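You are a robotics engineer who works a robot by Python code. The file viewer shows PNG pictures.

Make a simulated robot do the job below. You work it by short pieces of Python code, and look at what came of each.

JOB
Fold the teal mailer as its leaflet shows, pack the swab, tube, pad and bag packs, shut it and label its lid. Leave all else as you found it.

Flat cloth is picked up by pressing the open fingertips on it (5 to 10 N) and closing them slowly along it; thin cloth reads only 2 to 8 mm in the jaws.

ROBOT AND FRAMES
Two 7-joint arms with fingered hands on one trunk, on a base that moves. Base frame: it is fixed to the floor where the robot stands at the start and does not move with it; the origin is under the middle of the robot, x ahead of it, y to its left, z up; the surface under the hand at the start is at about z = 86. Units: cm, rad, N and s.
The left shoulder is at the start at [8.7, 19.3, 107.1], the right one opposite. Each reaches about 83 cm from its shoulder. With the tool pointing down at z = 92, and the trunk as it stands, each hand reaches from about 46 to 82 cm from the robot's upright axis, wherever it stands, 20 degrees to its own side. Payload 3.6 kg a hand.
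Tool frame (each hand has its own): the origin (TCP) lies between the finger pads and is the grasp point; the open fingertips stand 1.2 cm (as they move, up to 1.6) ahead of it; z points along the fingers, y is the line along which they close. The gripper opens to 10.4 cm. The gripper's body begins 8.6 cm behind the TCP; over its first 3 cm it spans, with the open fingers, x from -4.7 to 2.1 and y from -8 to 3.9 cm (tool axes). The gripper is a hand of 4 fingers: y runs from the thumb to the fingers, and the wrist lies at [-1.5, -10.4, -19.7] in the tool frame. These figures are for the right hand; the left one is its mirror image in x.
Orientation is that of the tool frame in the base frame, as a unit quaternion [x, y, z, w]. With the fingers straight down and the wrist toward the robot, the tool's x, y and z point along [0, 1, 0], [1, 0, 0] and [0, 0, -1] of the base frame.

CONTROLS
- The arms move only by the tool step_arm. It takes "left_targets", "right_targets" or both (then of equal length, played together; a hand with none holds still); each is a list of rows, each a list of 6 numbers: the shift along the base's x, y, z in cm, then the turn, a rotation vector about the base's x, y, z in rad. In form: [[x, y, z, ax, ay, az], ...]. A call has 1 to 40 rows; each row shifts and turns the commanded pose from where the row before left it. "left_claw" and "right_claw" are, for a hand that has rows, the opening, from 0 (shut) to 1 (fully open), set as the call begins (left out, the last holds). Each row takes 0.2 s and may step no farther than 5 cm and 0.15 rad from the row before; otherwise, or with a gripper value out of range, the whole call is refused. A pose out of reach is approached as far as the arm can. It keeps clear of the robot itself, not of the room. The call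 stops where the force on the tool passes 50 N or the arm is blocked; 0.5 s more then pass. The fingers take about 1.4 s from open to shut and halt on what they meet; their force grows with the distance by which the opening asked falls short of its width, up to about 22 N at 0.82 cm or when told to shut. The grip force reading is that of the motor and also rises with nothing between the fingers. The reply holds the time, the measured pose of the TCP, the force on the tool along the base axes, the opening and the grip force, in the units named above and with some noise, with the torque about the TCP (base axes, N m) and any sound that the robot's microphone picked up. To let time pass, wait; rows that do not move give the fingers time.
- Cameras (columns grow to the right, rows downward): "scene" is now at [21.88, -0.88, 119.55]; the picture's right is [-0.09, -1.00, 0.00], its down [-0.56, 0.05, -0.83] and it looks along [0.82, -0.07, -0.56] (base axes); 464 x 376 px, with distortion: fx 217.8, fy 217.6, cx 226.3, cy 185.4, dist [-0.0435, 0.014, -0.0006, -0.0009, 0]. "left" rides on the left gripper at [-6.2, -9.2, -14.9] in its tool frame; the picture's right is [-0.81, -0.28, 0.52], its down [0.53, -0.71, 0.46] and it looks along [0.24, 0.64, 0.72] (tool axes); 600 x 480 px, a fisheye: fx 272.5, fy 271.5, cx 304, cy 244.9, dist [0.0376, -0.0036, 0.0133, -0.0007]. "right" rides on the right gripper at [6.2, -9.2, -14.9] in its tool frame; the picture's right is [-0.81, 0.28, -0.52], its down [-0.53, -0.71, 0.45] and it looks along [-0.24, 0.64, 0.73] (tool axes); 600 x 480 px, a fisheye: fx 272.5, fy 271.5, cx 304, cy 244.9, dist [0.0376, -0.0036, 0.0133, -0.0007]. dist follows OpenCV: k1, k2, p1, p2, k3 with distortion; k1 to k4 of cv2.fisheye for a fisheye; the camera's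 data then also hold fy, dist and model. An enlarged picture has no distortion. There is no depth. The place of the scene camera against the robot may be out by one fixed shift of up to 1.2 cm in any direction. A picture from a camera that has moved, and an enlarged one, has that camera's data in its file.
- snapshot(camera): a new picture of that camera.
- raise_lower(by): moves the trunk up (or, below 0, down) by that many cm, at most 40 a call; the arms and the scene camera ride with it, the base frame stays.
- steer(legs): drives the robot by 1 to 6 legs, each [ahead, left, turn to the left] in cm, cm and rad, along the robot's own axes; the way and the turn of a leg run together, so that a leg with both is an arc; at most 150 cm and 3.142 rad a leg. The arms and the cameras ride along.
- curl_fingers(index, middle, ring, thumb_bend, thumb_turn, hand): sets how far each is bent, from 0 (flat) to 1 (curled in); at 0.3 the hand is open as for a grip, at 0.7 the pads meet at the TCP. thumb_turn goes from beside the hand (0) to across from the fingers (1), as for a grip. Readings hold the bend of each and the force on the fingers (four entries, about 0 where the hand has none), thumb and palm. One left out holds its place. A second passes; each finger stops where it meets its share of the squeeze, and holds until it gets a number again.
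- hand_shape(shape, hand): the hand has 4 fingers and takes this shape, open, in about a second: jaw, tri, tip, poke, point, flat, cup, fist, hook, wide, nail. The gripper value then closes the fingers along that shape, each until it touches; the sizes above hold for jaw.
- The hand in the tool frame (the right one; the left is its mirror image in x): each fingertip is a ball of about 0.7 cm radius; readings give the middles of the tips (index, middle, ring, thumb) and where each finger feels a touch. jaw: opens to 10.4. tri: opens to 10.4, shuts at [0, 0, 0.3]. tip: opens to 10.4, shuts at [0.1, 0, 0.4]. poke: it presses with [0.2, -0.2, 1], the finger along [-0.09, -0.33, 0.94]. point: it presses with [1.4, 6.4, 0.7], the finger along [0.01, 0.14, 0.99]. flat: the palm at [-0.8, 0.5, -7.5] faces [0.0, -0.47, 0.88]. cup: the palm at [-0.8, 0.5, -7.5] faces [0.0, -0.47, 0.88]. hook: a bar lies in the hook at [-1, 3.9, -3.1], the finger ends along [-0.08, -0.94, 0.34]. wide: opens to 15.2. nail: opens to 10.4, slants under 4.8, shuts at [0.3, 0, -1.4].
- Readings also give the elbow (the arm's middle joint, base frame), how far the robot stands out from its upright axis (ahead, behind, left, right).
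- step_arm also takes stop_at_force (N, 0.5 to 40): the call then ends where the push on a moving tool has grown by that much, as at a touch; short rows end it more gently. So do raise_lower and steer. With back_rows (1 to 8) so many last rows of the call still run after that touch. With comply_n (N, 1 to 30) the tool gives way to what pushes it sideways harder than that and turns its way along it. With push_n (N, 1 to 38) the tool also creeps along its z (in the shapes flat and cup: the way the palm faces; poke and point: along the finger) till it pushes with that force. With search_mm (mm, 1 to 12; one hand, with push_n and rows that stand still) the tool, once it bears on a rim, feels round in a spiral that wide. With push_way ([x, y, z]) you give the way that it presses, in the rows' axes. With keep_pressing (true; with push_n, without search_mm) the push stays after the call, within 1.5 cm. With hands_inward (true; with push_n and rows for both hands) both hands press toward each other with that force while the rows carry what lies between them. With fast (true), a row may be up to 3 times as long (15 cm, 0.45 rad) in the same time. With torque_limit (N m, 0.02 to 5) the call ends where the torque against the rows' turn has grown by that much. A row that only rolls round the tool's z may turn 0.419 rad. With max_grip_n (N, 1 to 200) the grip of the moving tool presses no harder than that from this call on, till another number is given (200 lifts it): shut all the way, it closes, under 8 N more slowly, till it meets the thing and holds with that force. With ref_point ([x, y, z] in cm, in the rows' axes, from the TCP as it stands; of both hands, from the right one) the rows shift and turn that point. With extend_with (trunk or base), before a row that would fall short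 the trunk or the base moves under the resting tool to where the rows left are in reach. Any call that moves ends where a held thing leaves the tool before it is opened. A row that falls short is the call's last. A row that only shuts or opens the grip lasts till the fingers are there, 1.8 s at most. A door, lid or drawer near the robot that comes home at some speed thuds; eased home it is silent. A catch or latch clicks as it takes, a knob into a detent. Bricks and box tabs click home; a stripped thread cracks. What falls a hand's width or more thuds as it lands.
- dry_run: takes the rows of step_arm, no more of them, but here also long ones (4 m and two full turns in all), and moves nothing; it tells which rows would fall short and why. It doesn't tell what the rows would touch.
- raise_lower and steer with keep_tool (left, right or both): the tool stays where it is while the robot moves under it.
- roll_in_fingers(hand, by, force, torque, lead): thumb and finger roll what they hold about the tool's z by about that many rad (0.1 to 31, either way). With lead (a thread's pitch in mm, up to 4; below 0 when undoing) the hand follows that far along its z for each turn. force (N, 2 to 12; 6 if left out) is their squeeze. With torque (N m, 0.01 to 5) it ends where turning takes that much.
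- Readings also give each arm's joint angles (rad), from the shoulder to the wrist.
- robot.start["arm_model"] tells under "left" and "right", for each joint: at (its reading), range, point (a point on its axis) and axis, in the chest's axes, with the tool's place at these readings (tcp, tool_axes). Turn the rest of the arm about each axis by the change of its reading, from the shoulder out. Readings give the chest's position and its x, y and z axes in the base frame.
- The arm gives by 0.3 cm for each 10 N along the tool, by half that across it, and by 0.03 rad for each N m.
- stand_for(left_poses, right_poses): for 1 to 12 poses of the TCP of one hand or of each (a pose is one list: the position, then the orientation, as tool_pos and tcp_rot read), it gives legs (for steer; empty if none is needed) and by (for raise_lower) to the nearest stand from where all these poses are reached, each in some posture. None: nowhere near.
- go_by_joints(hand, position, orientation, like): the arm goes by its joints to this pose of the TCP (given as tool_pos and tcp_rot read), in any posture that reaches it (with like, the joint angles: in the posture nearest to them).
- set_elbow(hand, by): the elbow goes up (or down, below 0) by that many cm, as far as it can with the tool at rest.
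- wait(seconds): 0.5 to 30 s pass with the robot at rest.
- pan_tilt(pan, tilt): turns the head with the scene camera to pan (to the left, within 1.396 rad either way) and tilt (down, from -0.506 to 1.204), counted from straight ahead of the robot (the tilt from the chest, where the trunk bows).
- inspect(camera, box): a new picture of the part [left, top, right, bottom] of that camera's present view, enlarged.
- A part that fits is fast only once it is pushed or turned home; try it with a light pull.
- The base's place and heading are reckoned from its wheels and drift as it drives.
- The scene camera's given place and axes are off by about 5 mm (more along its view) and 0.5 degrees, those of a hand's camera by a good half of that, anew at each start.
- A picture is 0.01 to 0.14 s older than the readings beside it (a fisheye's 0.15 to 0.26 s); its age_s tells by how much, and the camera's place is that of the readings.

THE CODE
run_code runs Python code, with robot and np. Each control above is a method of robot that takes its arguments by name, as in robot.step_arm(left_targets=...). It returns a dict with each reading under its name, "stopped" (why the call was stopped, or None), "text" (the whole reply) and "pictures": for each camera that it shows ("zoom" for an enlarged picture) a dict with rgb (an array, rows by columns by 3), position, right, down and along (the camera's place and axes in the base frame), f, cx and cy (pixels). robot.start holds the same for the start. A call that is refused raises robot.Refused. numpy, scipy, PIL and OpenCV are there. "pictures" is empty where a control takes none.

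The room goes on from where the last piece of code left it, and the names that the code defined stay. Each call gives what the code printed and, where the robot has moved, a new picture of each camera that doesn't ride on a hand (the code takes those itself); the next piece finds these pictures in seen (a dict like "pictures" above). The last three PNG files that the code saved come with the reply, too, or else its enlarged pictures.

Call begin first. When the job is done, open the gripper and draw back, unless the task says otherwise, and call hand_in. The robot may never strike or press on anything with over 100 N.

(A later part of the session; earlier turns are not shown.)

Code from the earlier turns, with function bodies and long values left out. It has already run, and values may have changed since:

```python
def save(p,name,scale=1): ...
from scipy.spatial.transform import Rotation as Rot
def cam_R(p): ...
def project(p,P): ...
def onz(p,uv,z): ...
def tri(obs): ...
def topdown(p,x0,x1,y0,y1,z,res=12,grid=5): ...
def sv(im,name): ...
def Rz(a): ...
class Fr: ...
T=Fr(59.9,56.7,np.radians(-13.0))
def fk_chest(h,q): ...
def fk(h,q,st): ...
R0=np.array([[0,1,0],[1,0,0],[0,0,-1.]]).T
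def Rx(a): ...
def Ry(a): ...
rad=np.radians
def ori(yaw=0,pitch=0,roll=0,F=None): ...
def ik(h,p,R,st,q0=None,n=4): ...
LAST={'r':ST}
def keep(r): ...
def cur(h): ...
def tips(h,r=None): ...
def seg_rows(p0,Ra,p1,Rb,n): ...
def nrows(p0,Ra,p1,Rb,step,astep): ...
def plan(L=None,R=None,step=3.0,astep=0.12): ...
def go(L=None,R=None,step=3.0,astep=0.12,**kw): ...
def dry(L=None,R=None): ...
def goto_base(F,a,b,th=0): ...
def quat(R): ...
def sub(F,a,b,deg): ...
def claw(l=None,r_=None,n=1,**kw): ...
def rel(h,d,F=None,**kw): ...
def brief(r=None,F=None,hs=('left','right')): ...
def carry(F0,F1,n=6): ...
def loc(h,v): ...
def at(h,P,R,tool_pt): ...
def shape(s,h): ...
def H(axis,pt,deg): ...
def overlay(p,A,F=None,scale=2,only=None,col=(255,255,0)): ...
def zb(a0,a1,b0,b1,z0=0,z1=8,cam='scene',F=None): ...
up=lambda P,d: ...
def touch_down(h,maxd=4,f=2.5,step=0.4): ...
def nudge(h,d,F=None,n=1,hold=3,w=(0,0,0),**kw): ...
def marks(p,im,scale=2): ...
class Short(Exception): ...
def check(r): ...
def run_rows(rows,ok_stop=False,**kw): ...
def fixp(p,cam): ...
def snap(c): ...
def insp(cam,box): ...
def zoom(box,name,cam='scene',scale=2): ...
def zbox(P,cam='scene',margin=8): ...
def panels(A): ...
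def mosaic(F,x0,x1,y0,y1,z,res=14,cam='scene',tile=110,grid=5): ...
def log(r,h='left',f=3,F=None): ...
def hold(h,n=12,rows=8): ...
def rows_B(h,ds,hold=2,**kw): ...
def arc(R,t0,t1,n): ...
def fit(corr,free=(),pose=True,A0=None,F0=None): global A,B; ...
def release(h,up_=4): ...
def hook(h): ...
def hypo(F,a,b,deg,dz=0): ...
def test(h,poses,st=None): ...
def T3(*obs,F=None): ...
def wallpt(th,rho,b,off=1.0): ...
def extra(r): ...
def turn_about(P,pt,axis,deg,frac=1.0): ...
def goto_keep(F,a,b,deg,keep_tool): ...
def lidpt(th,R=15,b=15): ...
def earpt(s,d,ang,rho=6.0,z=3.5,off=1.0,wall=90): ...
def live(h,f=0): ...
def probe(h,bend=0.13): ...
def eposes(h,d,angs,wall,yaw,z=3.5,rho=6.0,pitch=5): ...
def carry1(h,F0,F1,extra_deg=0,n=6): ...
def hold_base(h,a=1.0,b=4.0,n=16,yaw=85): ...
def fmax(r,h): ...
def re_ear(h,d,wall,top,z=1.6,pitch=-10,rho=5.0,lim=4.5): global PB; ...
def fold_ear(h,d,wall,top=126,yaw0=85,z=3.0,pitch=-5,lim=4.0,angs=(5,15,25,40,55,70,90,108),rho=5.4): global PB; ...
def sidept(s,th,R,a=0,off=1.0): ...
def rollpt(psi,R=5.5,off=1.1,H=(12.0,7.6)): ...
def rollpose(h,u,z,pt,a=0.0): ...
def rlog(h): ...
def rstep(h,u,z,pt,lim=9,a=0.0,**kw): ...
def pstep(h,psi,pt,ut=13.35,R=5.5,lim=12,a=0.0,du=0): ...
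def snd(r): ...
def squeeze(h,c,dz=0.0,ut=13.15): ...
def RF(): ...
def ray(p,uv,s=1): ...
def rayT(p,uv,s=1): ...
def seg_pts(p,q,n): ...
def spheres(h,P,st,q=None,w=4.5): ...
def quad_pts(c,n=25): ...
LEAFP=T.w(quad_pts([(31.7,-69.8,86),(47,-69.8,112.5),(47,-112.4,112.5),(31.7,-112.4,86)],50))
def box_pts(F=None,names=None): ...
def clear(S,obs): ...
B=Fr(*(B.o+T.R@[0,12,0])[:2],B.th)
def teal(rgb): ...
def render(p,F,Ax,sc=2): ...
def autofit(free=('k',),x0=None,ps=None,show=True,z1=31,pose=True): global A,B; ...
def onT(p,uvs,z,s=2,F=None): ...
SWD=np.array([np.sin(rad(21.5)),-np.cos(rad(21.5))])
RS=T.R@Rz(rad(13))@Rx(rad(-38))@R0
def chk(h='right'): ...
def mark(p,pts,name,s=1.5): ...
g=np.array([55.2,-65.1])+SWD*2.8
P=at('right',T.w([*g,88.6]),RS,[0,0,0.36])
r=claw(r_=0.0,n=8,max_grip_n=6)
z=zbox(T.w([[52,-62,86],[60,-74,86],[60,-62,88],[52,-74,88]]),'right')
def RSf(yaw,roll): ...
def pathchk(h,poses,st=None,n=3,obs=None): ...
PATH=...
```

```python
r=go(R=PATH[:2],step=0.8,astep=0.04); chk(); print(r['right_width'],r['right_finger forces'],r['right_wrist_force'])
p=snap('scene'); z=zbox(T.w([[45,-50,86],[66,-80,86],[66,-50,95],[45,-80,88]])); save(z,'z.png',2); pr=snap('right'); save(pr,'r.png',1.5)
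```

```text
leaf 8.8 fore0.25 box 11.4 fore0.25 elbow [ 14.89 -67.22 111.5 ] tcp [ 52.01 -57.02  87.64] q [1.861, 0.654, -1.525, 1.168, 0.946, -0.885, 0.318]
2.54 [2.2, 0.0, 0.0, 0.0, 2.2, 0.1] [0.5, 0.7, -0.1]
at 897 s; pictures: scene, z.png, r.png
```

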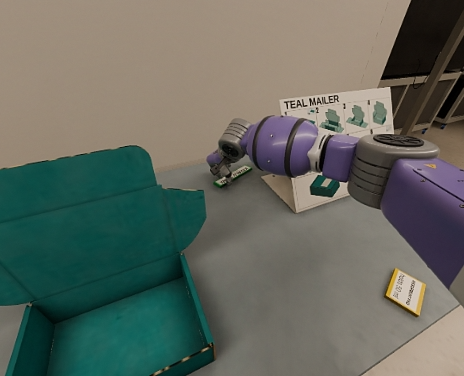

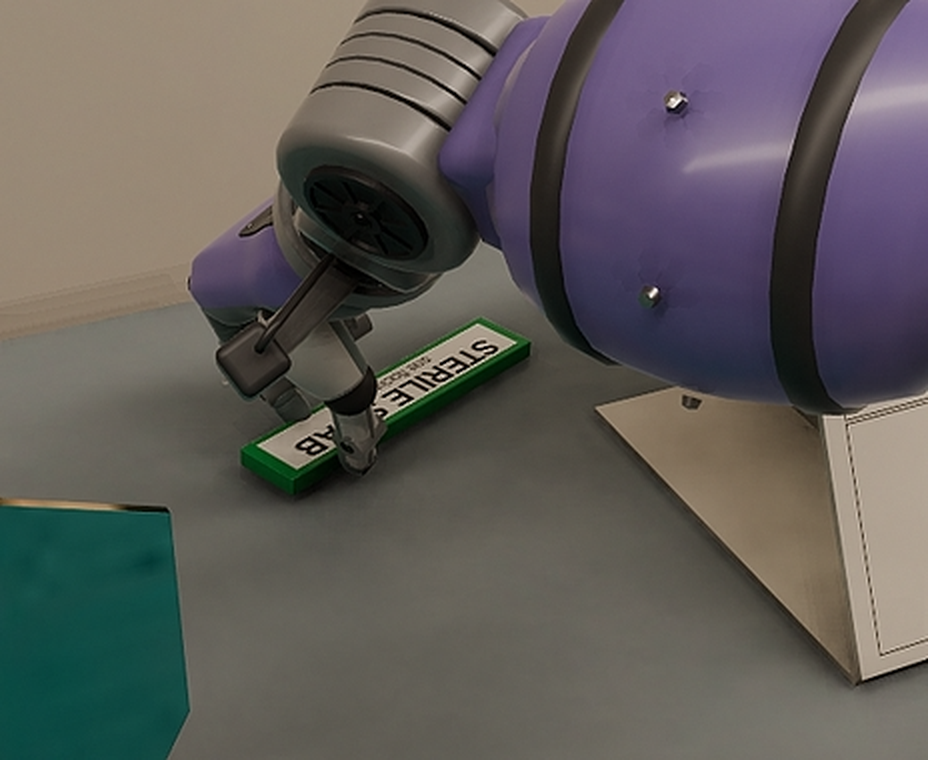

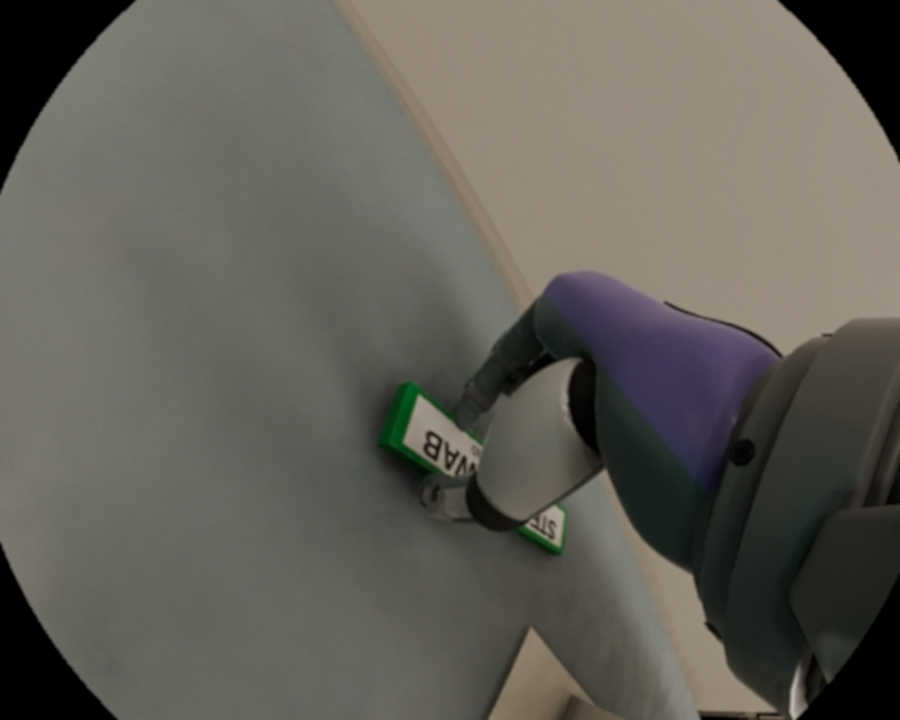

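```python
r=go(R=PATH[2:4],step=0.8,astep=0.04); chk(); print(r['right_width'],r['right_finger forces'],r['right_wrist_force'])
r=go(R=[at('right',T.w([31,-55,87.2]),RSf(30,-3),[0,0,0.36]),at('right',T.w([31,-55,86.9]),RSf(30,-3),[0,0,0.36])],step=0.8,astep=0.04); print(r['right_width'],r['right_finger forces'],r['right_wrist_force'])
claw(r_=0.5,n=4)
p0,R0_=cur('right'); go(R=[(p0+[0,0,3],R0_),(p0+T.R@[0,-2,6],RSf(32,0))],step=1.5); chk()
pr=snap('right'); save(pr,'r.png',1.5); PR=pr
p=snap('scene'); save(p,'s.png',2)
```

```text
leaf 10.7 cuff box 5.9 cam elbow [  6.02 -76.39 111.24] tcp [ 37.98 -53.72  87.67] q [1.766, 1.044, -1.464, 1.784, 1.124, -0.846, 0.311]
2.45 [2.5, 0.1, 0.0, 0.0, 2.3, 0.0] [0.3, 0.1, -0.1]
2.54 [2.7, 0.1, 0.0, 0.0, 3.1, 0.0] [-0.8, -0.1, 1.6]
leaf 10.6 palm box 11.7 palm elbow [ -0.87 -80.26 114.35] tcp [ 31.07 -57.15  93.37] q [1.833, 1.319, -1.414, 2.014, 1.381, -0.89, 0.178]
at 907 s; pictures: scene, r.png, s.png
```

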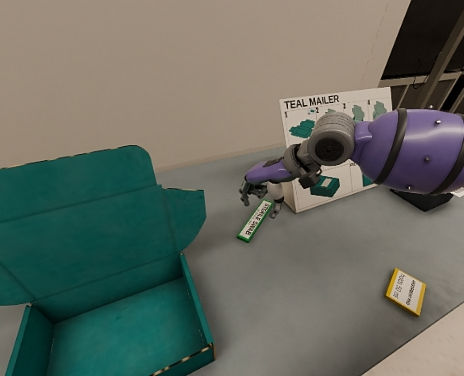

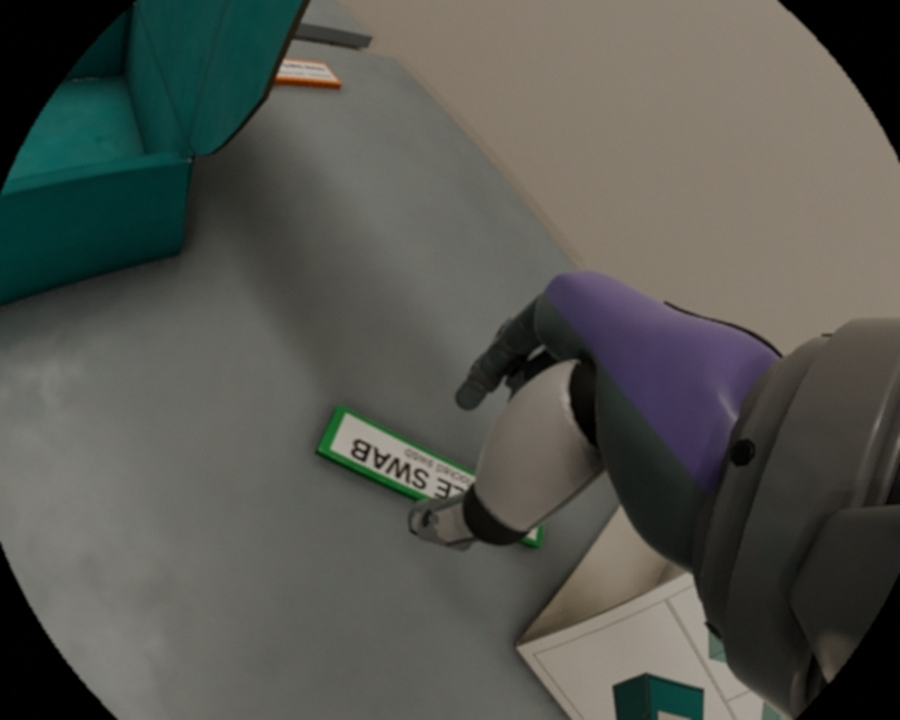

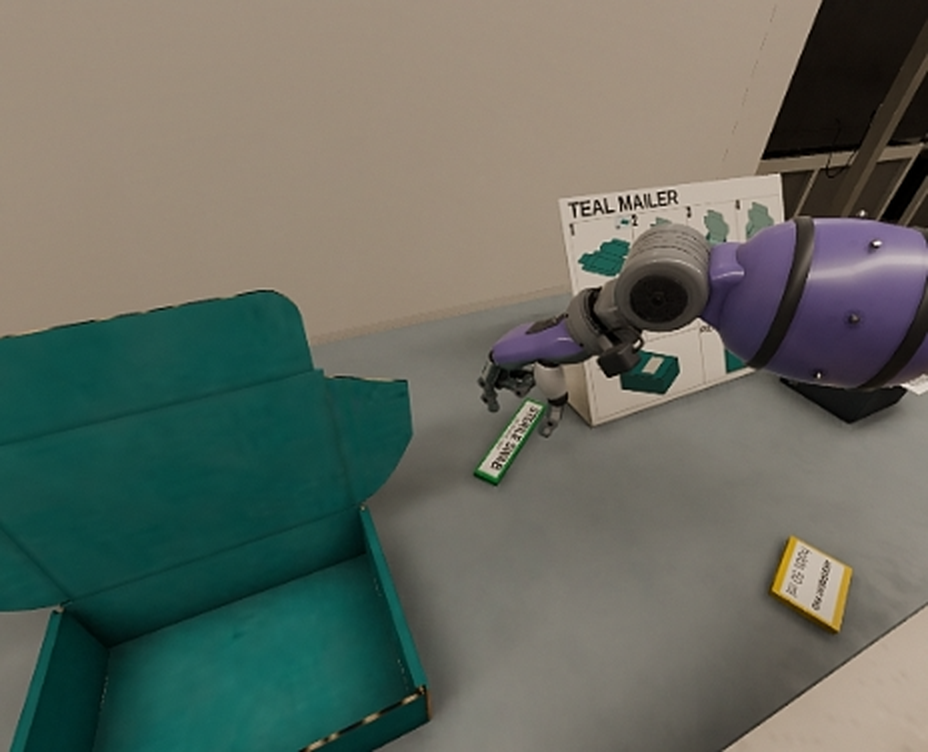

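```python
c=onT(PR,[(336,406),(319,450),(543,540)],86.95,1.5); print(c)
c2=onT(p,[(474,471),(497,479),(528,402),(545,407)],86.95,2); print(c2)
d=c[2,:2]-c[1,:2]; L_=np.linalg.norm(d); d/=L_; yaw=np.degrees(np.arctan2(d[1],d[0]))+90; ctr=(c[0,:2]+c[2,:2])/2; print(L_,yaw,ctr)
shape('tri','right'); claw(r_=0.5,n=3); print(LAST['r']['right_fingertips'])
RG=RSf(yaw,0); PGs=[at('right',T.w([*ctr,z_]),RG,[-0.2,0,0.36]) for z_ in (91,88.3)]
pathchk('right',PGs,n=1)
```

```text
[[ 30.13 -51.72  86.95]
 [ 27.87 -53.57  86.95]
 [ 37.75 -66.25  86.95]]
[[ 30.52 -51.43  86.95]
 [ 28.37 -53.43  86.95]
 [ 38.97 -63.85  86.95]
 [ 37.11 -65.53  86.95]]
16.0789807123811 37.946370176136114 [ 33.94 -58.98]
[[0.83, 3.28, 0.37], [-0.89, 3.31, 0.44], [-2.42, -0.72, -5.47], [0.08, -3.42, 0.37]]
[ 33.8 -58.8  91.4] e 0.00 mg 0.69 leaf 7.9 palm | box 14.1 cam 
[ 33.8 -58.8  88.7] e 0.00 mg 0.71 leaf 7.0 palm | box 14.1 cam
at 910 s; pictures: scene
```

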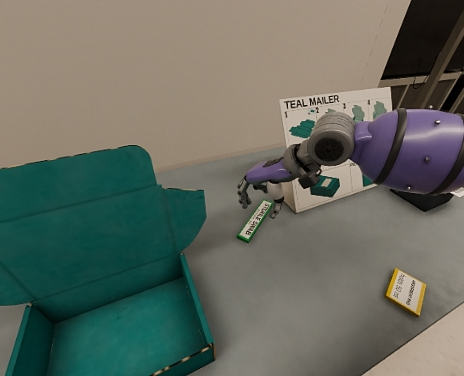

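```python
def gstat(h):
    r=LAST['r']; print(h,'w',r[h+'_width'],'ff',r[h+'_finger forces'],'F',r[h+'_wrist_force'],'tips',T.l(tips(h))[[0,1,3]].round(1).tolist())
go(R=PGs,step=1.5); touch_down('right',maxd=2.5,f=2.0,step=0.25); gstat('right')
claw(r_=0.0,n=8,max_grip_n=9); gstat('right')
nudge('right',[0,0,3],n=5,hold=2); gstat('right')
pr=snap('right'); save(pr,'r.png',1.5)
z=zbox(T.w([[25,-48,86],[42,-70,86],[42,-48,98],[25,-70,95]])); save(z,'z.png',2)
```

```text
right w 5.16 ff [0.1, 0.6, 0.0, 0.0, 0.0, 0.0] F [-0.4, -0.5, 0.9] tips [[35.7, -56.1, 86.9], [36.7, -57.5, 86.9], [30.8, -60.8, 86.9]]
right w 2.62 ff [5.2, 3.8, 0.1, 0.0, 8.8, 0.0] F [0.4, 0.4, 0.3] tips [[34.6, -57.0, 86.8], [35.7, -58.4, 87.0], [31.8, -60.2, 87.0]]
right w 2.62 ff [4.8, 3.6, 0.0, 0.0, 8.6, 0.0] F [0.1, 1.0, -1.1] tips [[34.7, -57.0, 89.7], [35.9, -58.4, 89.8], [32.0, -60.2, 89.9]]
at 917 s; pictures: scene, r.png, z.png
```

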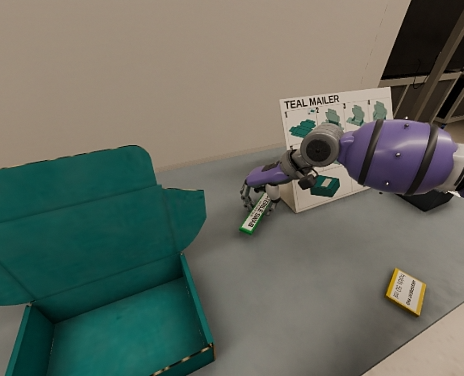

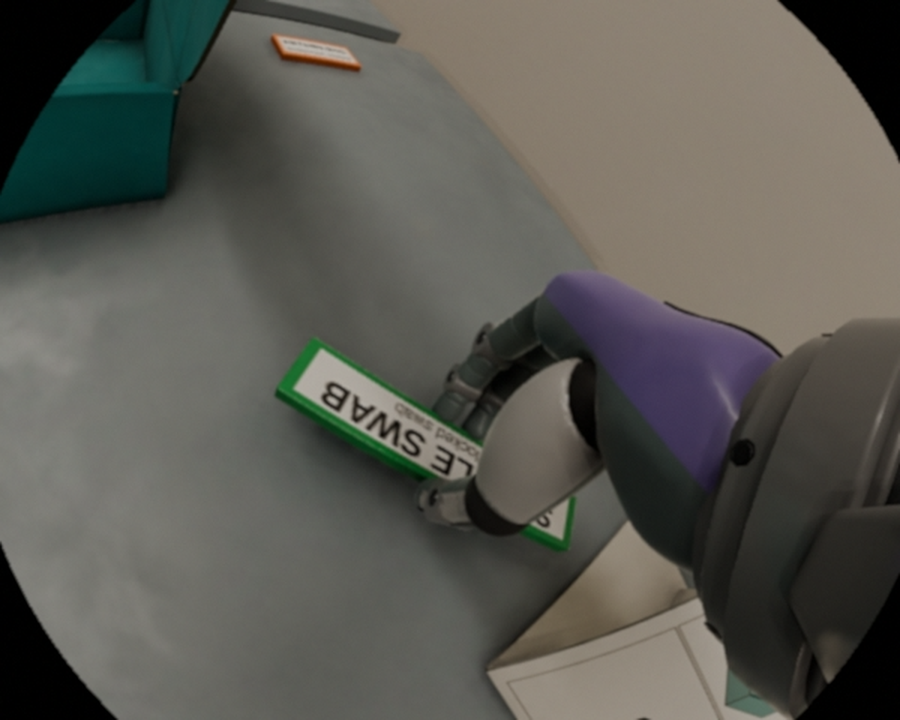

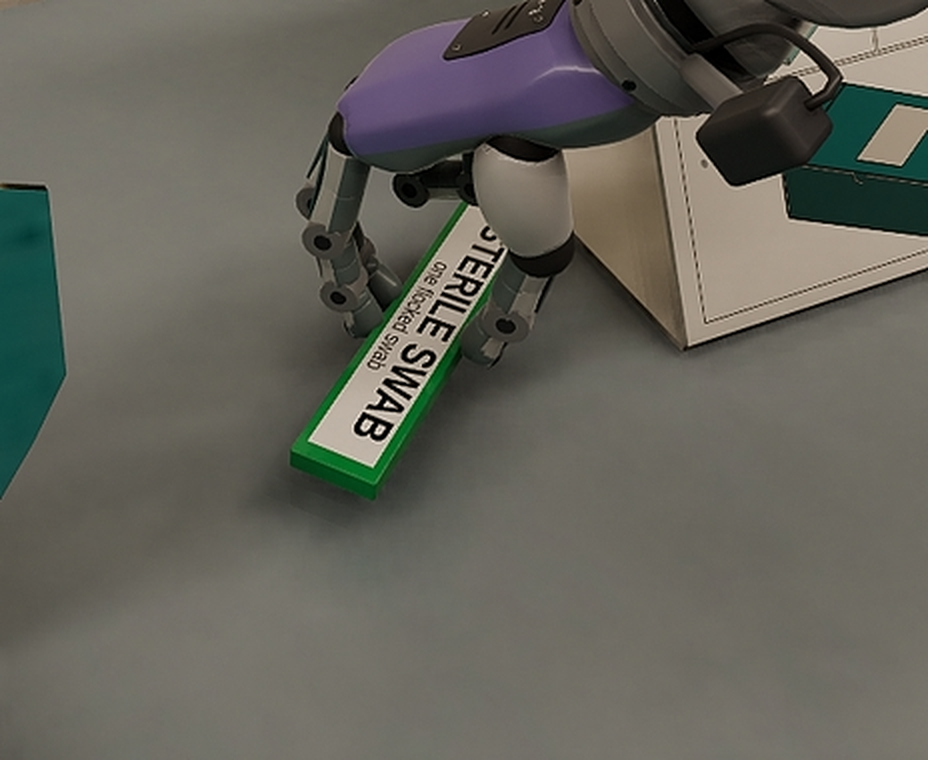

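```python
p0,R0_=cur('right'); go(R=[(p0+T.R@[-2,0,10],R0_)],step=1.5); gstat('right')
goto_base(T,-35,-24,0); gstat('right')
keep(robot.pan_tilt(pan=0.0,tilt=0.8))
ps=autofit()
PP=[(B.w([-2,-18,99.5]),ori(25,0,F=B)),(B.w([0,0,99.5]),ori(6,0,F=B)),(B.w([2.2,0,95]),ori(3,0,F=B)),(B.w([2.4,0,88.5]),ori(3,0,F=B))]
pathchk('right',PP,n=2)
```

```text
right w 2.62 ff [4.8, 3.6, 0.0, 0.0, 8.5, 0.1] F [-0.6, 0.1, -0.2] tips [[32.6, -57.2, 99.7], [33.7, -58.6, 99.8], [29.8, -60.4, 99.9]]
base at [-35.16 -24.23] -0.12073350849585163 None
right w 2.62 ff [4.9, 3.6, 0.0, 0.0, 8.6, 0.0] F [-0.5, -0.1, 0.4] tips [[16.1, -50.2, 99.7], [17.3, -51.6, 99.8], [13.4, -53.3, 99.9]]
shift [ 0.45  0.02 -0.3 ] {'k': np.float64(86.0)} miss 0.055 B in T [ 17.91 -25.75] 0.9
[ 15.7 -47.9  99.8] e 0.00 mg 0.51 leaf 26.5 ring | box 6.5 ringk 
[ 16.2 -43.8  99.5] e 0.00 mg 0.46 leaf 29.0 ringk | box 4.4 ringk 
[ 17.1 -34.8  99.5] e 0.00 mg 0.45 leaf 35.8 ringk | box 3.5 ringk 
[ 17.9 -25.7  99.5] e 0.00 mg 0.52 leaf 38.3 fore1.00 | box 3.8 ringk 
[ 19.  -25.7  97.2] e 0.00 mg 0.56 leaf 37.8 fore1.00 | box 2.4 ringk 
[ 20.1 -25.7  95. ] e 0.00 mg 0.58 leaf 37.2 fore1.00 | box 0.5 ringk 
[ 20.2 -25.7  91.8] e 0.00 mg 0.60 leaf 36.3 fore1.00 | box 0.3 ringk 
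[ 20.3 -25.7  88.5] e 0.00 mg 0.63 leaf 35.5 fore1.00 | box 0.1 ringk
at 922 s; pictures: scene, fit.png
```

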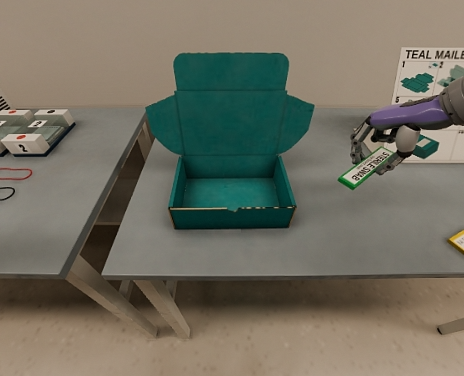

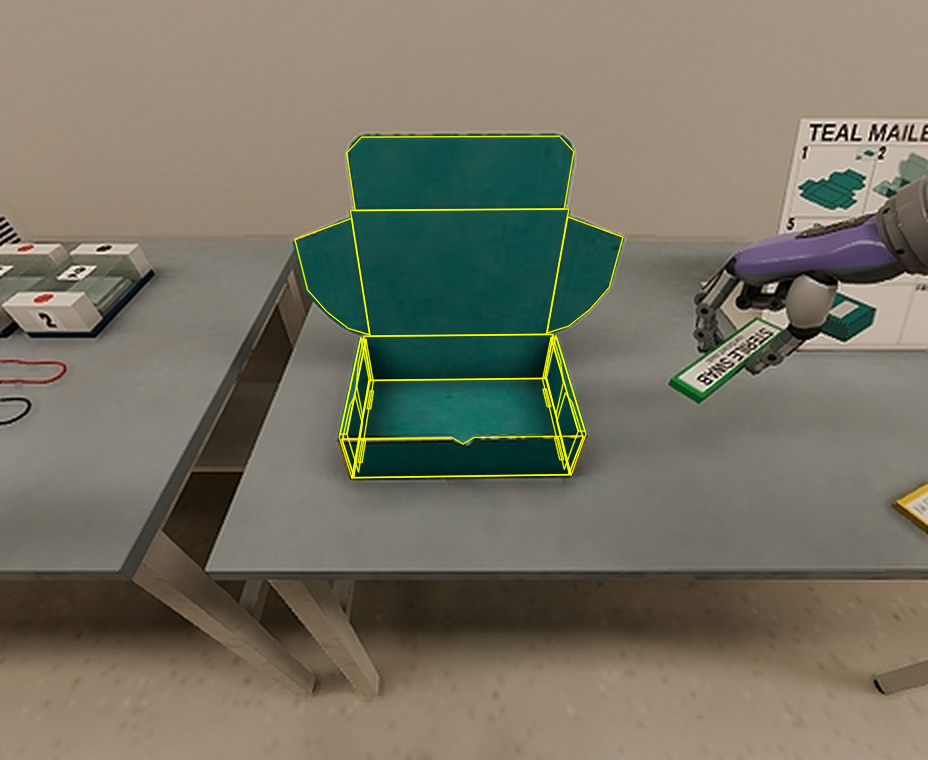

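```python
go(R=PP,step=1.5,astep=0.06); gstat('right')
touch_down('right',maxd=2.0,f=2.0,step=0.25); gstat('right')
claw(r_=0.38,n=3); gstat('right')
p0,R0_=cur('right'); go(R=[(p0+B.R@[-0.2,0,3],R0_),(p0+B.R@[-2,0,13],R0_),(B.w([-6,-24,102]),ori(45,0,F=B))],step=2)
z=zb(-9,9,-14,14,0,10); save(z,'z.png',2)
```

```text
right w 2.62 ff [4.9, 3.9, 0.1, 0.0, 8.6, 0.1] F [-0.6, -0.3, 0.1] tips [[22.1, -24.7, 88.2], [22.3, -26.5, 88.3], [18.1, -25.9, 88.4]]
right w 2.62 ff [5.0, 3.7, 0.0, 0.1, 8.9, 0.0] F [1.4, 0.8, 0.6] tips [[22.1, -24.9, 87.1], [22.3, -26.7, 87.3], [18.0, -26.0, 87.3]]
right w 3.76 ff [0.1, 0.0, 0.0, 0.0, 0.1, 0.0] F [-0.2, 0.6, -0.2] tips [[22.6, -24.8, 87.1], [23.0, -26.5, 87.2], [18.0, -26.0, 87.3]]
at 937 s; pictures: scene, z.png
```

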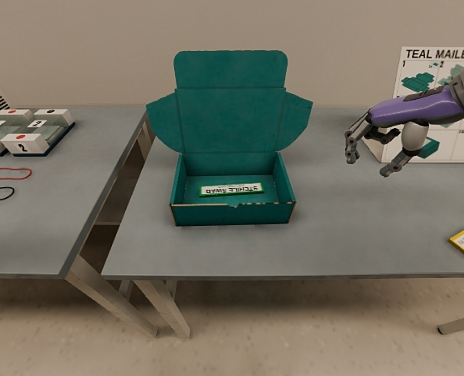

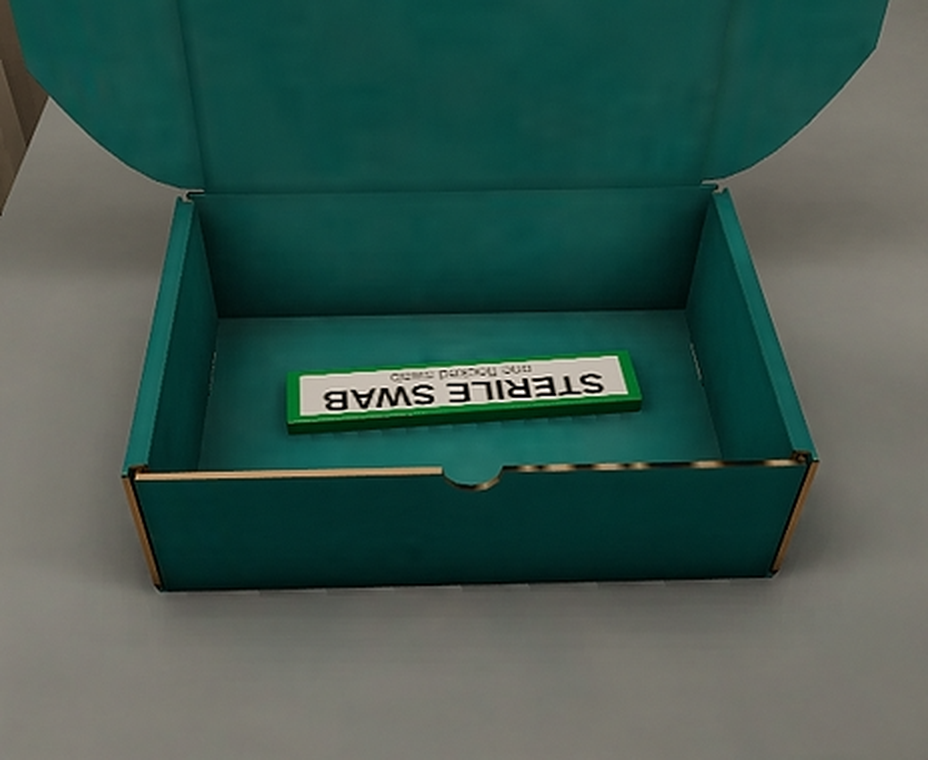

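```python
ps=autofit(show=False)
def travel(l=True,r_=True):
    R_=RF(); kw={}
    if l: kw['L']=[(R_.w([35,32,106]),ori(-60,0,F=R_))]
    if r_: kw['R']=[(R_.w([35,-32,106]),ori(60,0,F=R_))]
    return go(**kw)
travel()
goto_base(T,-35,-118,0)
keep(robot.pan_tilt(pan=0.0,tilt=0.65))
p=snap('scene'); save(p,'s.png',2)
im,raw=mosaic(T,0,70,-150,-95,87.0,res=13); sv(im,'m.png')
```

```text
shift [ 0.87 -0.04  0.92] {'k': np.float64(86.0)} miss 0.088 B in T [ 18.78 -25.78] 1.8
base at [ -34.67 -117.44] -0.5218039650874267 None
at 947 s; pictures: scene, s.png, m.png
```

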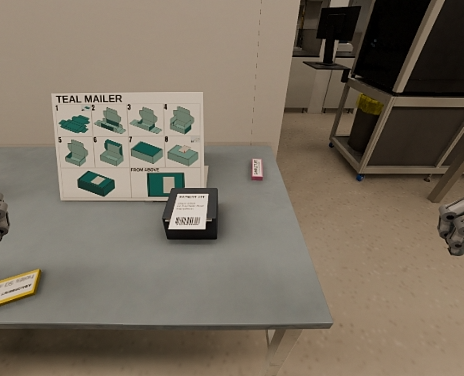

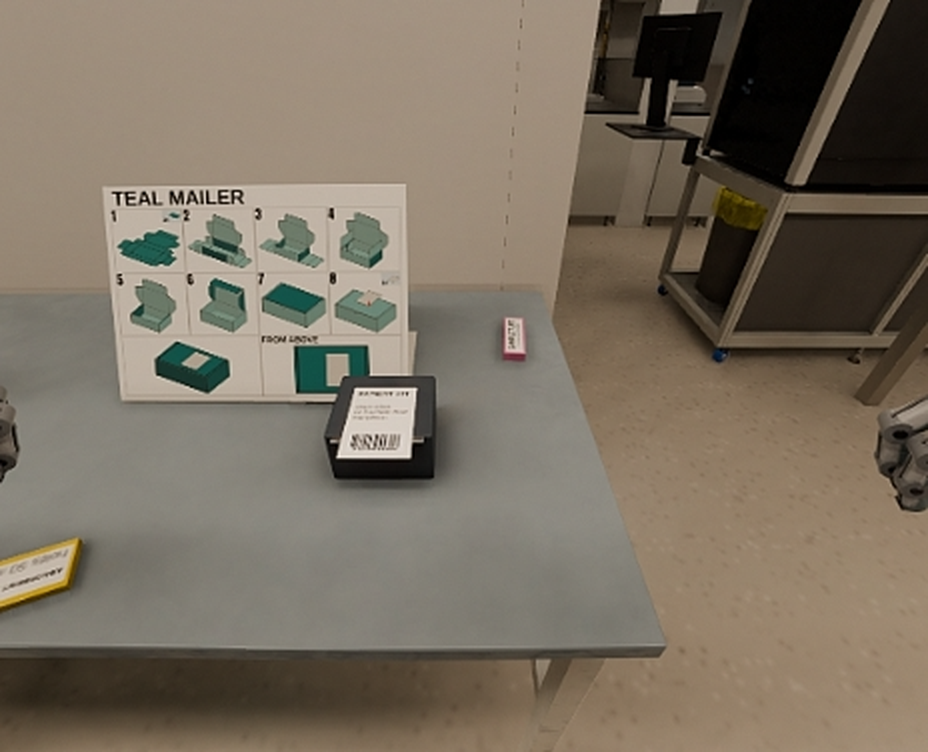

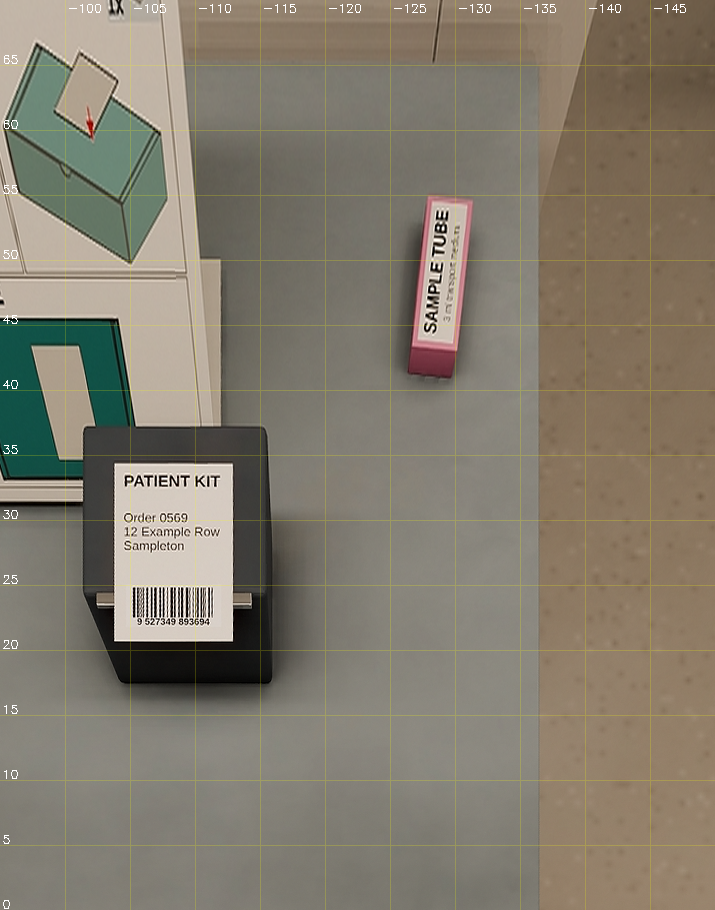

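```python
z=zbox(T.w([[40,-123,86],[56,-134,86],[56,-123,89],[40,-134,88]])); save(z,'z.png',2); TZ=z
DZ=zbox(T.w([[12,-101,86],[32,-118,86],[32,-101,96],[12,-118,96],[12,-101,96]])); save(DZ,'d.png',2)
for ra,rb in [(-22,-112),(-19,-112),(-19,-106),(-19,-118)]:
    st=hypo(T,ra,rb,0)
    for ro in(0,15):
        q,e,mg=ik('right',T.w([48,-128.5,87.5]),T.R@Ry(-rad(ro))@Rz(rad(83))@R0,st); print(ra,rb,ro,'e %.3f mg %.2f'%(e,mg),q)
```

```text
-22 -112 0 e 0.204 mg 0.02 [ 1.92  0.15 -1.1   0.05  1.76 -1.44 -1.63]
-22 -112 15 e 0.000 mg 0.49 [ 1.78  0.36 -1.04  0.53  1.72 -1.2  -1.57]
-19 -112 0 e 0.064 mg 0.02 [ 1.91  0.15 -0.95  0.05  1.61 -1.46 -1.64]
-19 -112 15 e 0.000 mg 0.87 [ 1.7   0.54 -1.08  0.9   1.72 -1.14 -1.37]
-19 -106 0 e 0.109 mg 0.36 [ 1.83  0.39 -1.03  0.39  1.71 -1.48 -1.54]
-19 -106 15 e 0.000 mg 0.75 [ 1.71  0.58 -1.05  0.78  1.77 -1.22 -1.53]
-19 -118 0 e 0.045 mg 0.11 [ 1.88  0.09 -0.93  0.15  1.58 -1.4  -1.51]
-19 -118 15 e 0.000 mg 0.86 [ 1.71  0.46 -1.12  0.95  1.66 -1.08 -1.24]
at 947 s; pictures: z.png, d.png
```

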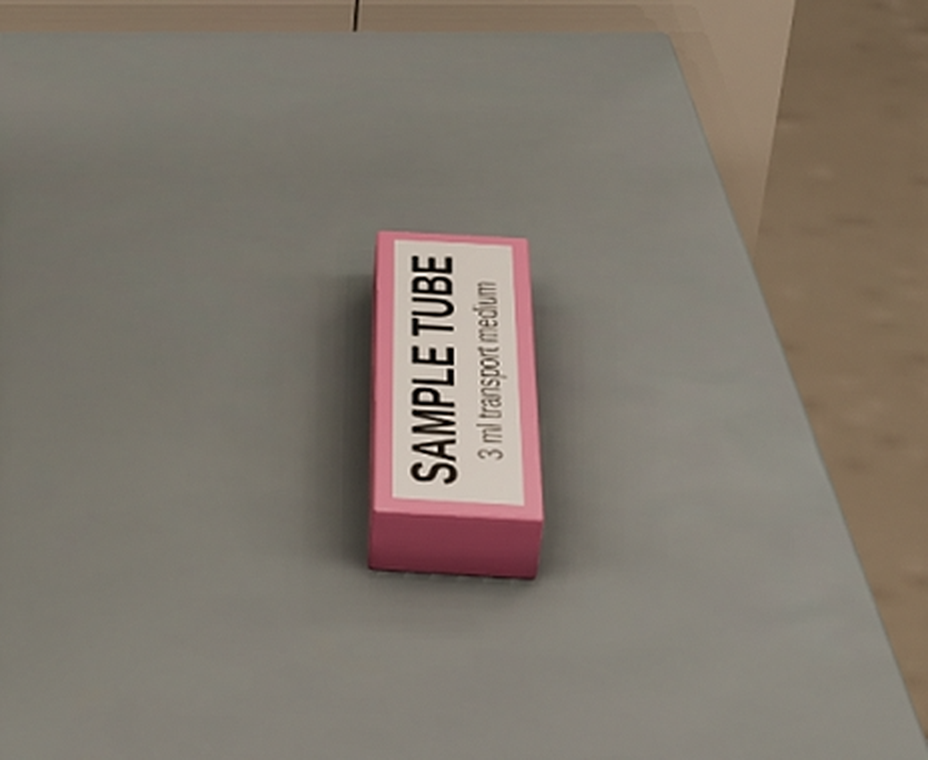

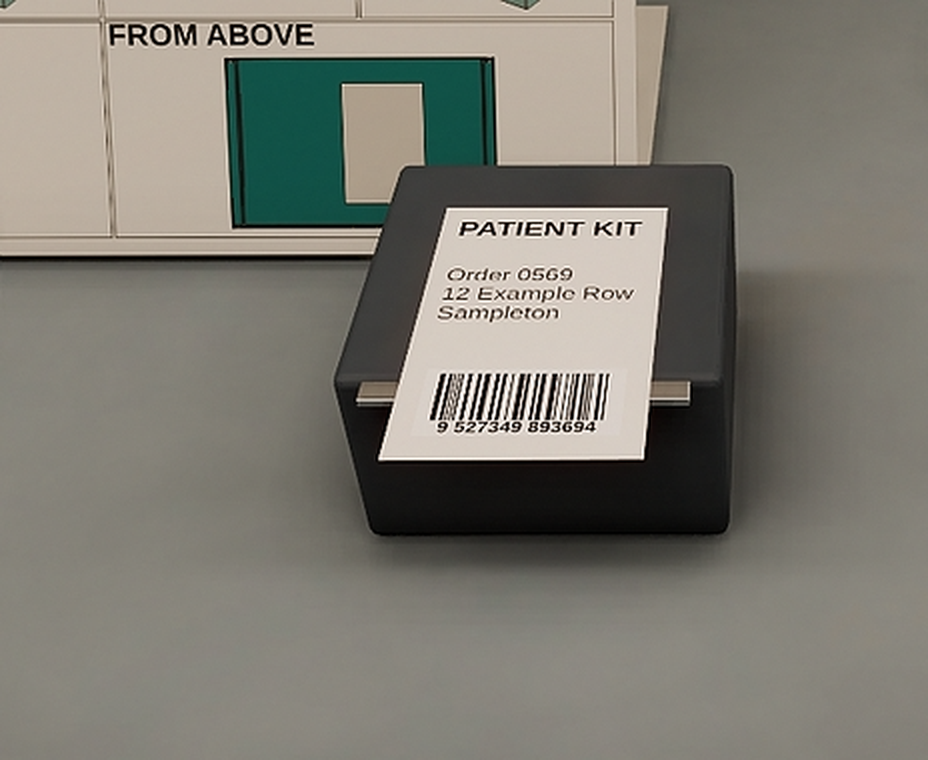

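```python
print(onT(TZ,[(368,569),(537,577)],86.0))
for zt in(87.6,87.8,88.0): print(zt,onT(TZ,[(373,511),(543,520),(527,238),(379,231)],zt)[:,:2].ravel())
c=onT(TZ,[(373,511),(543,520),(527,238),(379,231)],87.8); TC=c.mean(0)[:2]; d=(c[2]+c[3]-c[0]-c[1])[:2]; ty=np.degrees(np.arctan2(d[1],d[0])); print(TC,ty)
goto_base(T,-20,-113,0)
claw(r_=0.6)
def RT(yaw,tilt,F=T): # pinch along yaw, fingers tilted about the pinch axis (away from the robot)
    return F.R@Rz(rad(yaw))@Rx(rad(-tilt if yaw>0 else tilt))@R0
RG=RT(90+ty,15); print(RG[:,2]@T.R)
PT=[(T.w([30,-135,102]),RT(75,8)),at('right',T.w([*TC,93]),RG,[0,0,0.36])]
pathchk('right',PT,n=2)
go(R=PT); chk()
z=zbox(T.w([[40,-123,86],[56,-134,86],[56,-123,89],[40,-134,88]]),'right'); mark(z,T.w(c),'z.png'); TZ2=z
```

```text
[[  42.69 -126.54   86.  ]
 [  42.39 -130.03   86.  ]]
87.6 [  42.51 -126.51   42.17 -129.96   53.54 -131.16   53.88 -127.77]
87.8 [  42.22 -126.47   41.88 -129.9    53.2  -131.09   53.54 -127.72]
88.0 [  41.93 -126.42   41.6  -129.84   52.86 -131.03   53.19 -127.67]
[  47.71 -128.8 ] -6.1784520745588996
base at [ -20.67 -112.84] 0.05115383004339549 None
[ 0.26 -0.03 -0.97]
[  22.2 -139.7  104. ] e 0.00 mg 0.48 leaf 27.1 ringk | box 90.8 idxk 
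[  30. -135.  102.] e 0.00 mg 0.70 leaf 19.1 ringk | box 85.8 idxk 
[  38.8 -131.9   97.7] e 0.00 mg 0.74 leaf 13.5 idxk | box 83.3 idxk 
[  47.6 -128.8   93.3] e 0.00 mg 0.74 leaf 13.0 idxk | box 81.8 idxk 
leaf 13.0 idxk box 81.8 idxk elbow [  14.47 -145.49  110.78] tcp [  47.45 -128.86   93.2 ] q [1.84, 0.531, -1.166, 0.916, 1.751, -1.203, -1.288]
at 954 s; pictures: scene, z.png
```

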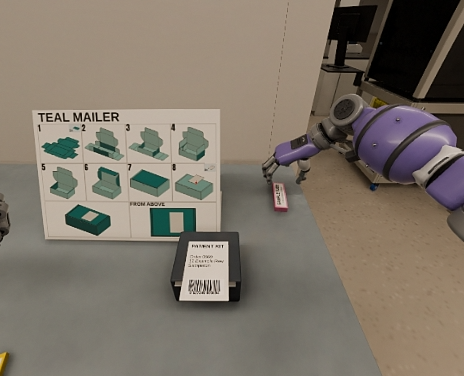

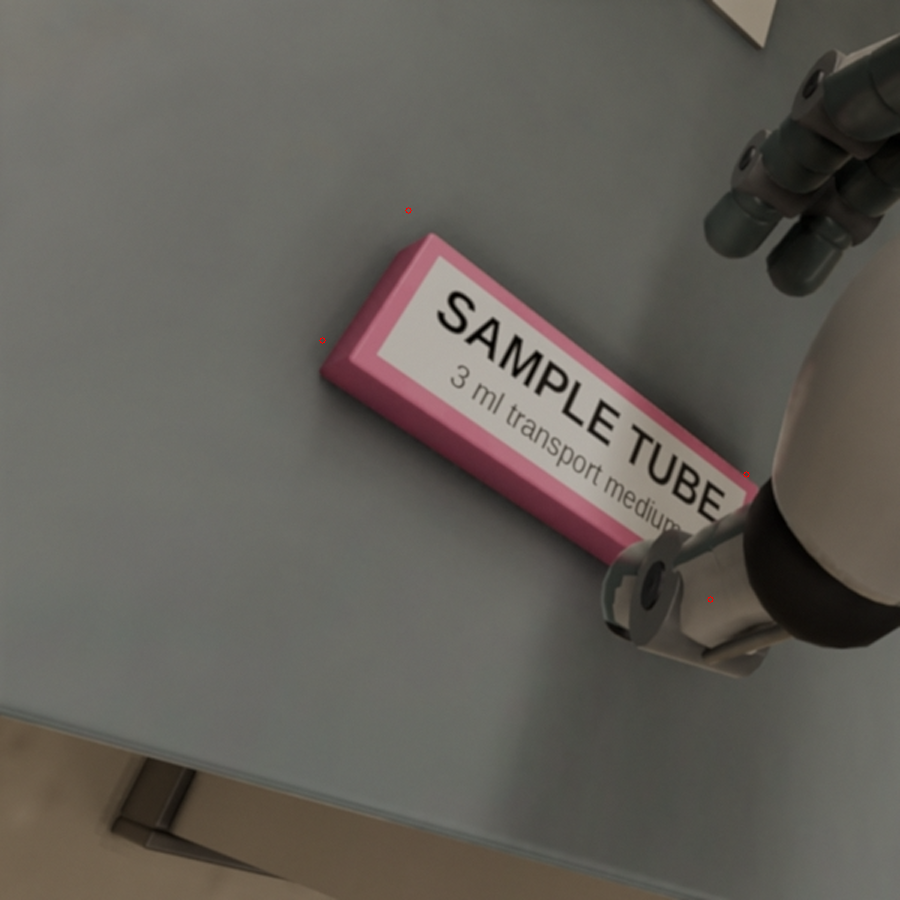

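```python
c2=onT(TZ2,[(432,233),(352,361),(757,487)],87.5,1.5); print(c2, onT(TZ2,[(320,372)],86,1.5))
d=(c2[2]-c2[0])[:2]; ty=np.degrees(np.arctan2(d[1],d[0])); d/=np.linalg.norm(d); TC=(c2[0]+c2[1])[:2]/2+d*5.7; print(TC,ty)
RG=RT(90+ty,15)
go(R=[at('right',T.w([*TC,88.4]),RG,[0,0,0.36])],step=1.2); touch_down('right',maxd=2.0,f=2.0,step=0.25); gstat('right')
nudge('right',[0,0,0.1],hold=0)
claw(r_=0.0,n=8,max_grip_n=10); gstat('right')
nudge('right',[0,0,3],n=5,hold=2); gstat('right')
pr=snap('right'); save(pr,'r.png',1.5)
```

```text
[[  43.02 -126.46   87.5 ]
 [  42.69 -129.89   87.5 ]
 [  54.33 -127.74   87.5 ]] [[  42.66 -129.84   86.  ]]
[  48.52 -128.81] -6.447896585701601
right w 6.25 ff [0.7, 0.1, 0.0, 0.1, 0.1, 0.1] F [1.0, 0.0, 0.4] tips [[48.2, -124.7, 86.8], [49.9, -124.9, 87.4], [48.2, -132.5, 87.1]]
right w 2.87 ff [5.1, 4.4, 0.0, 0.0, 9.5, 0.0] F [-0.5, -0.1, 1.1] tips [[48.0, -126.8, 87.0], [49.6, -126.9, 87.4], [48.3, -131.2, 87.3]]
right w 2.86 ff [5.0, 4.4, 0.1, 0.0, 9.6, 0.0] F [0.4, 0.9, -0.2] tips [[48.1, -126.7, 89.9], [49.8, -126.9, 90.3], [48.4, -131.2, 90.2]]
at 962 s; pictures: scene, r.png
```

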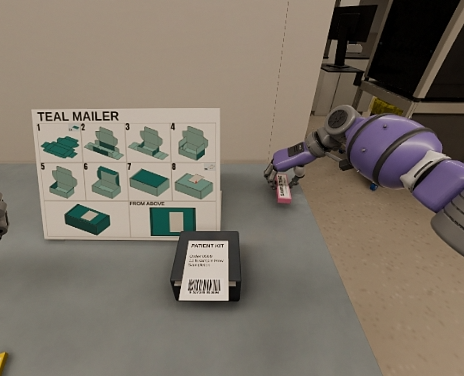

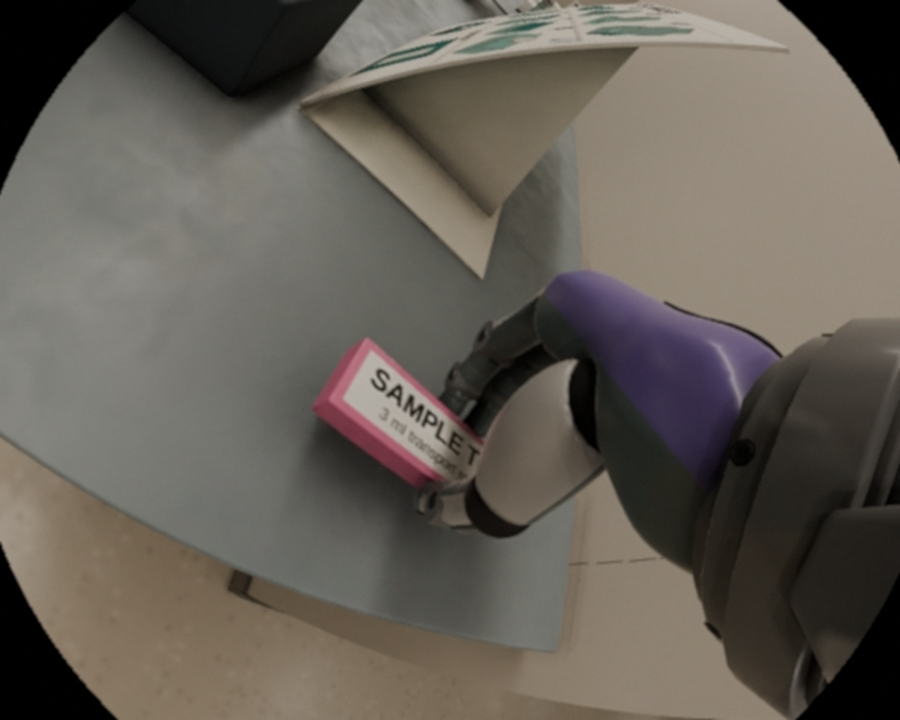

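```python
p0,R0_=cur('right'); go(R=[(p0+T.R@[-4,0,10],R0_),(T.w([22,-136,103]),RT(80,15))],step=2); gstat('right')
goto_base(T,-35,-113,0); goto_base(T,-35,-26,0); gstat('right')
keep(robot.pan_tilt(pan=0.0,tilt=0.8))
ps=autofit(ps=[zb(-10,12,-17,17,0,31)])
```

```text
right w 2.92 ff [5.0, 4.6, 0.1, 0.0, 9.7, 0.0] F [0.4, 0.4, 0.1] tips [[21.6, -133.9, 102.4], [23.3, -134.2, 102.9], [21.7, -138.5, 102.8]]
base at [ -34.1  -113.11] 0.10844960955647787 None
base at [-35.31 -26.37] 0.16574538906956024 None
right w 2.92 ff [5.1, 4.4, 0.0, 0.1, 9.5, 0.0] F [-0.1, -0.3, -0.2] tips [[6.5, -47.4, 102.5], [8.2, -47.6, 102.9], [6.5, -52.0, 102.8]]
shift [ 0.18 -0.46 -0.1 ] {'k': np.float64(86.0)} miss 0.060 B in T [ 18.98 -26.23] 1.7
at 977 s; pictures: scene, fit.png
```

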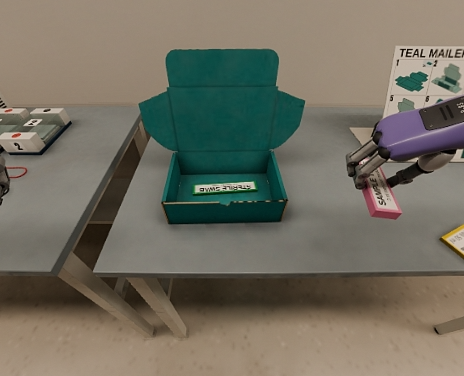

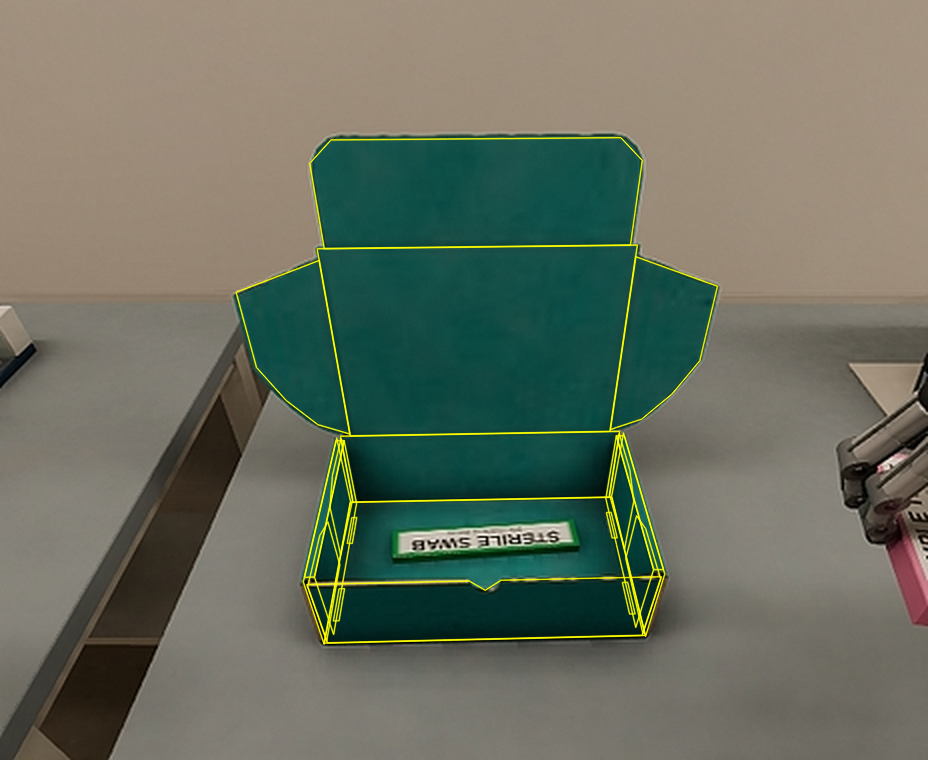

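```python
sw=onT(ps[0],[(390,526),(393,557),(579,546),(575,517)],87.2,2,F=B); print(sw)
a0=sw[:2,0].mean()+0.1
RG=RT(90,15,B); tp=lambda a,b,z: at('right',B.w([a,b,z]),RG,[0,0,0.36])
PP=[tp(-1,-8,101),tp(a0-0.5,5,100),tp(a0-0.3,5,90)]
pathchk('right',PP,n=2)
go(R=PP,step=1.5,astep=0.06); gstat('right')
touch_down('right',maxd=2.2,f=2.0,step=0.25); gstat('right')
z=zb(-9,9,-14,14,0,10); save(z,'z.png',2)
```

```text
[[ 3.61  8.13 87.2 ]
 [-0.09  7.57 87.2 ]
 [ 0.73 -8.26 87.2 ]
 [ 4.28 -8.36 87.2 ]]
[ 12.5 -41.9 102.2] e 0.00 mg 0.51 leaf 34.3 th | box 7.2 idx 
[ 18.1 -34.3 101.3] e 0.00 mg 0.76 leaf 34.1 fore0.45 | box 6.6 th 
[ 19.1 -27.7 100.8] e 0.00 mg 0.78 leaf 34.7 fore0.65 | box 5.7 ringk 
[ 20.1 -21.2 100.3] e 0.00 mg 0.79 leaf 35.8 fore1.00 | box 4.2 ring 
[ 20.2 -21.2  95.3] e 0.00 mg 0.80 leaf 34.8 fore0.65 | box 3.1 idx 
[ 20.3 -21.2  90.3] e 0.00 mg 0.79 leaf 33.7 fore0.65 | box 0.8 ringk 
right w 2.92 ff [5.1, 4.4, 0.1, 0.0, 9.5, 0.0] F [0.1, -0.5, -0.6] tips [[19.5, -19.2, 89.6], [21.2, -19.1, 90.0], [20.5, -23.6, 89.9]]
right w 2.94 ff [5.2, 5.2, 0.1, 0.0, 10.2, 0.1] F [0.5, 0.1, 0.0] tips [[19.3, -19.4, 88.1], [21.1, -19.3, 88.8], [20.4, -23.8, 88.5]]
at 985 s; pictures: scene, z.png
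```

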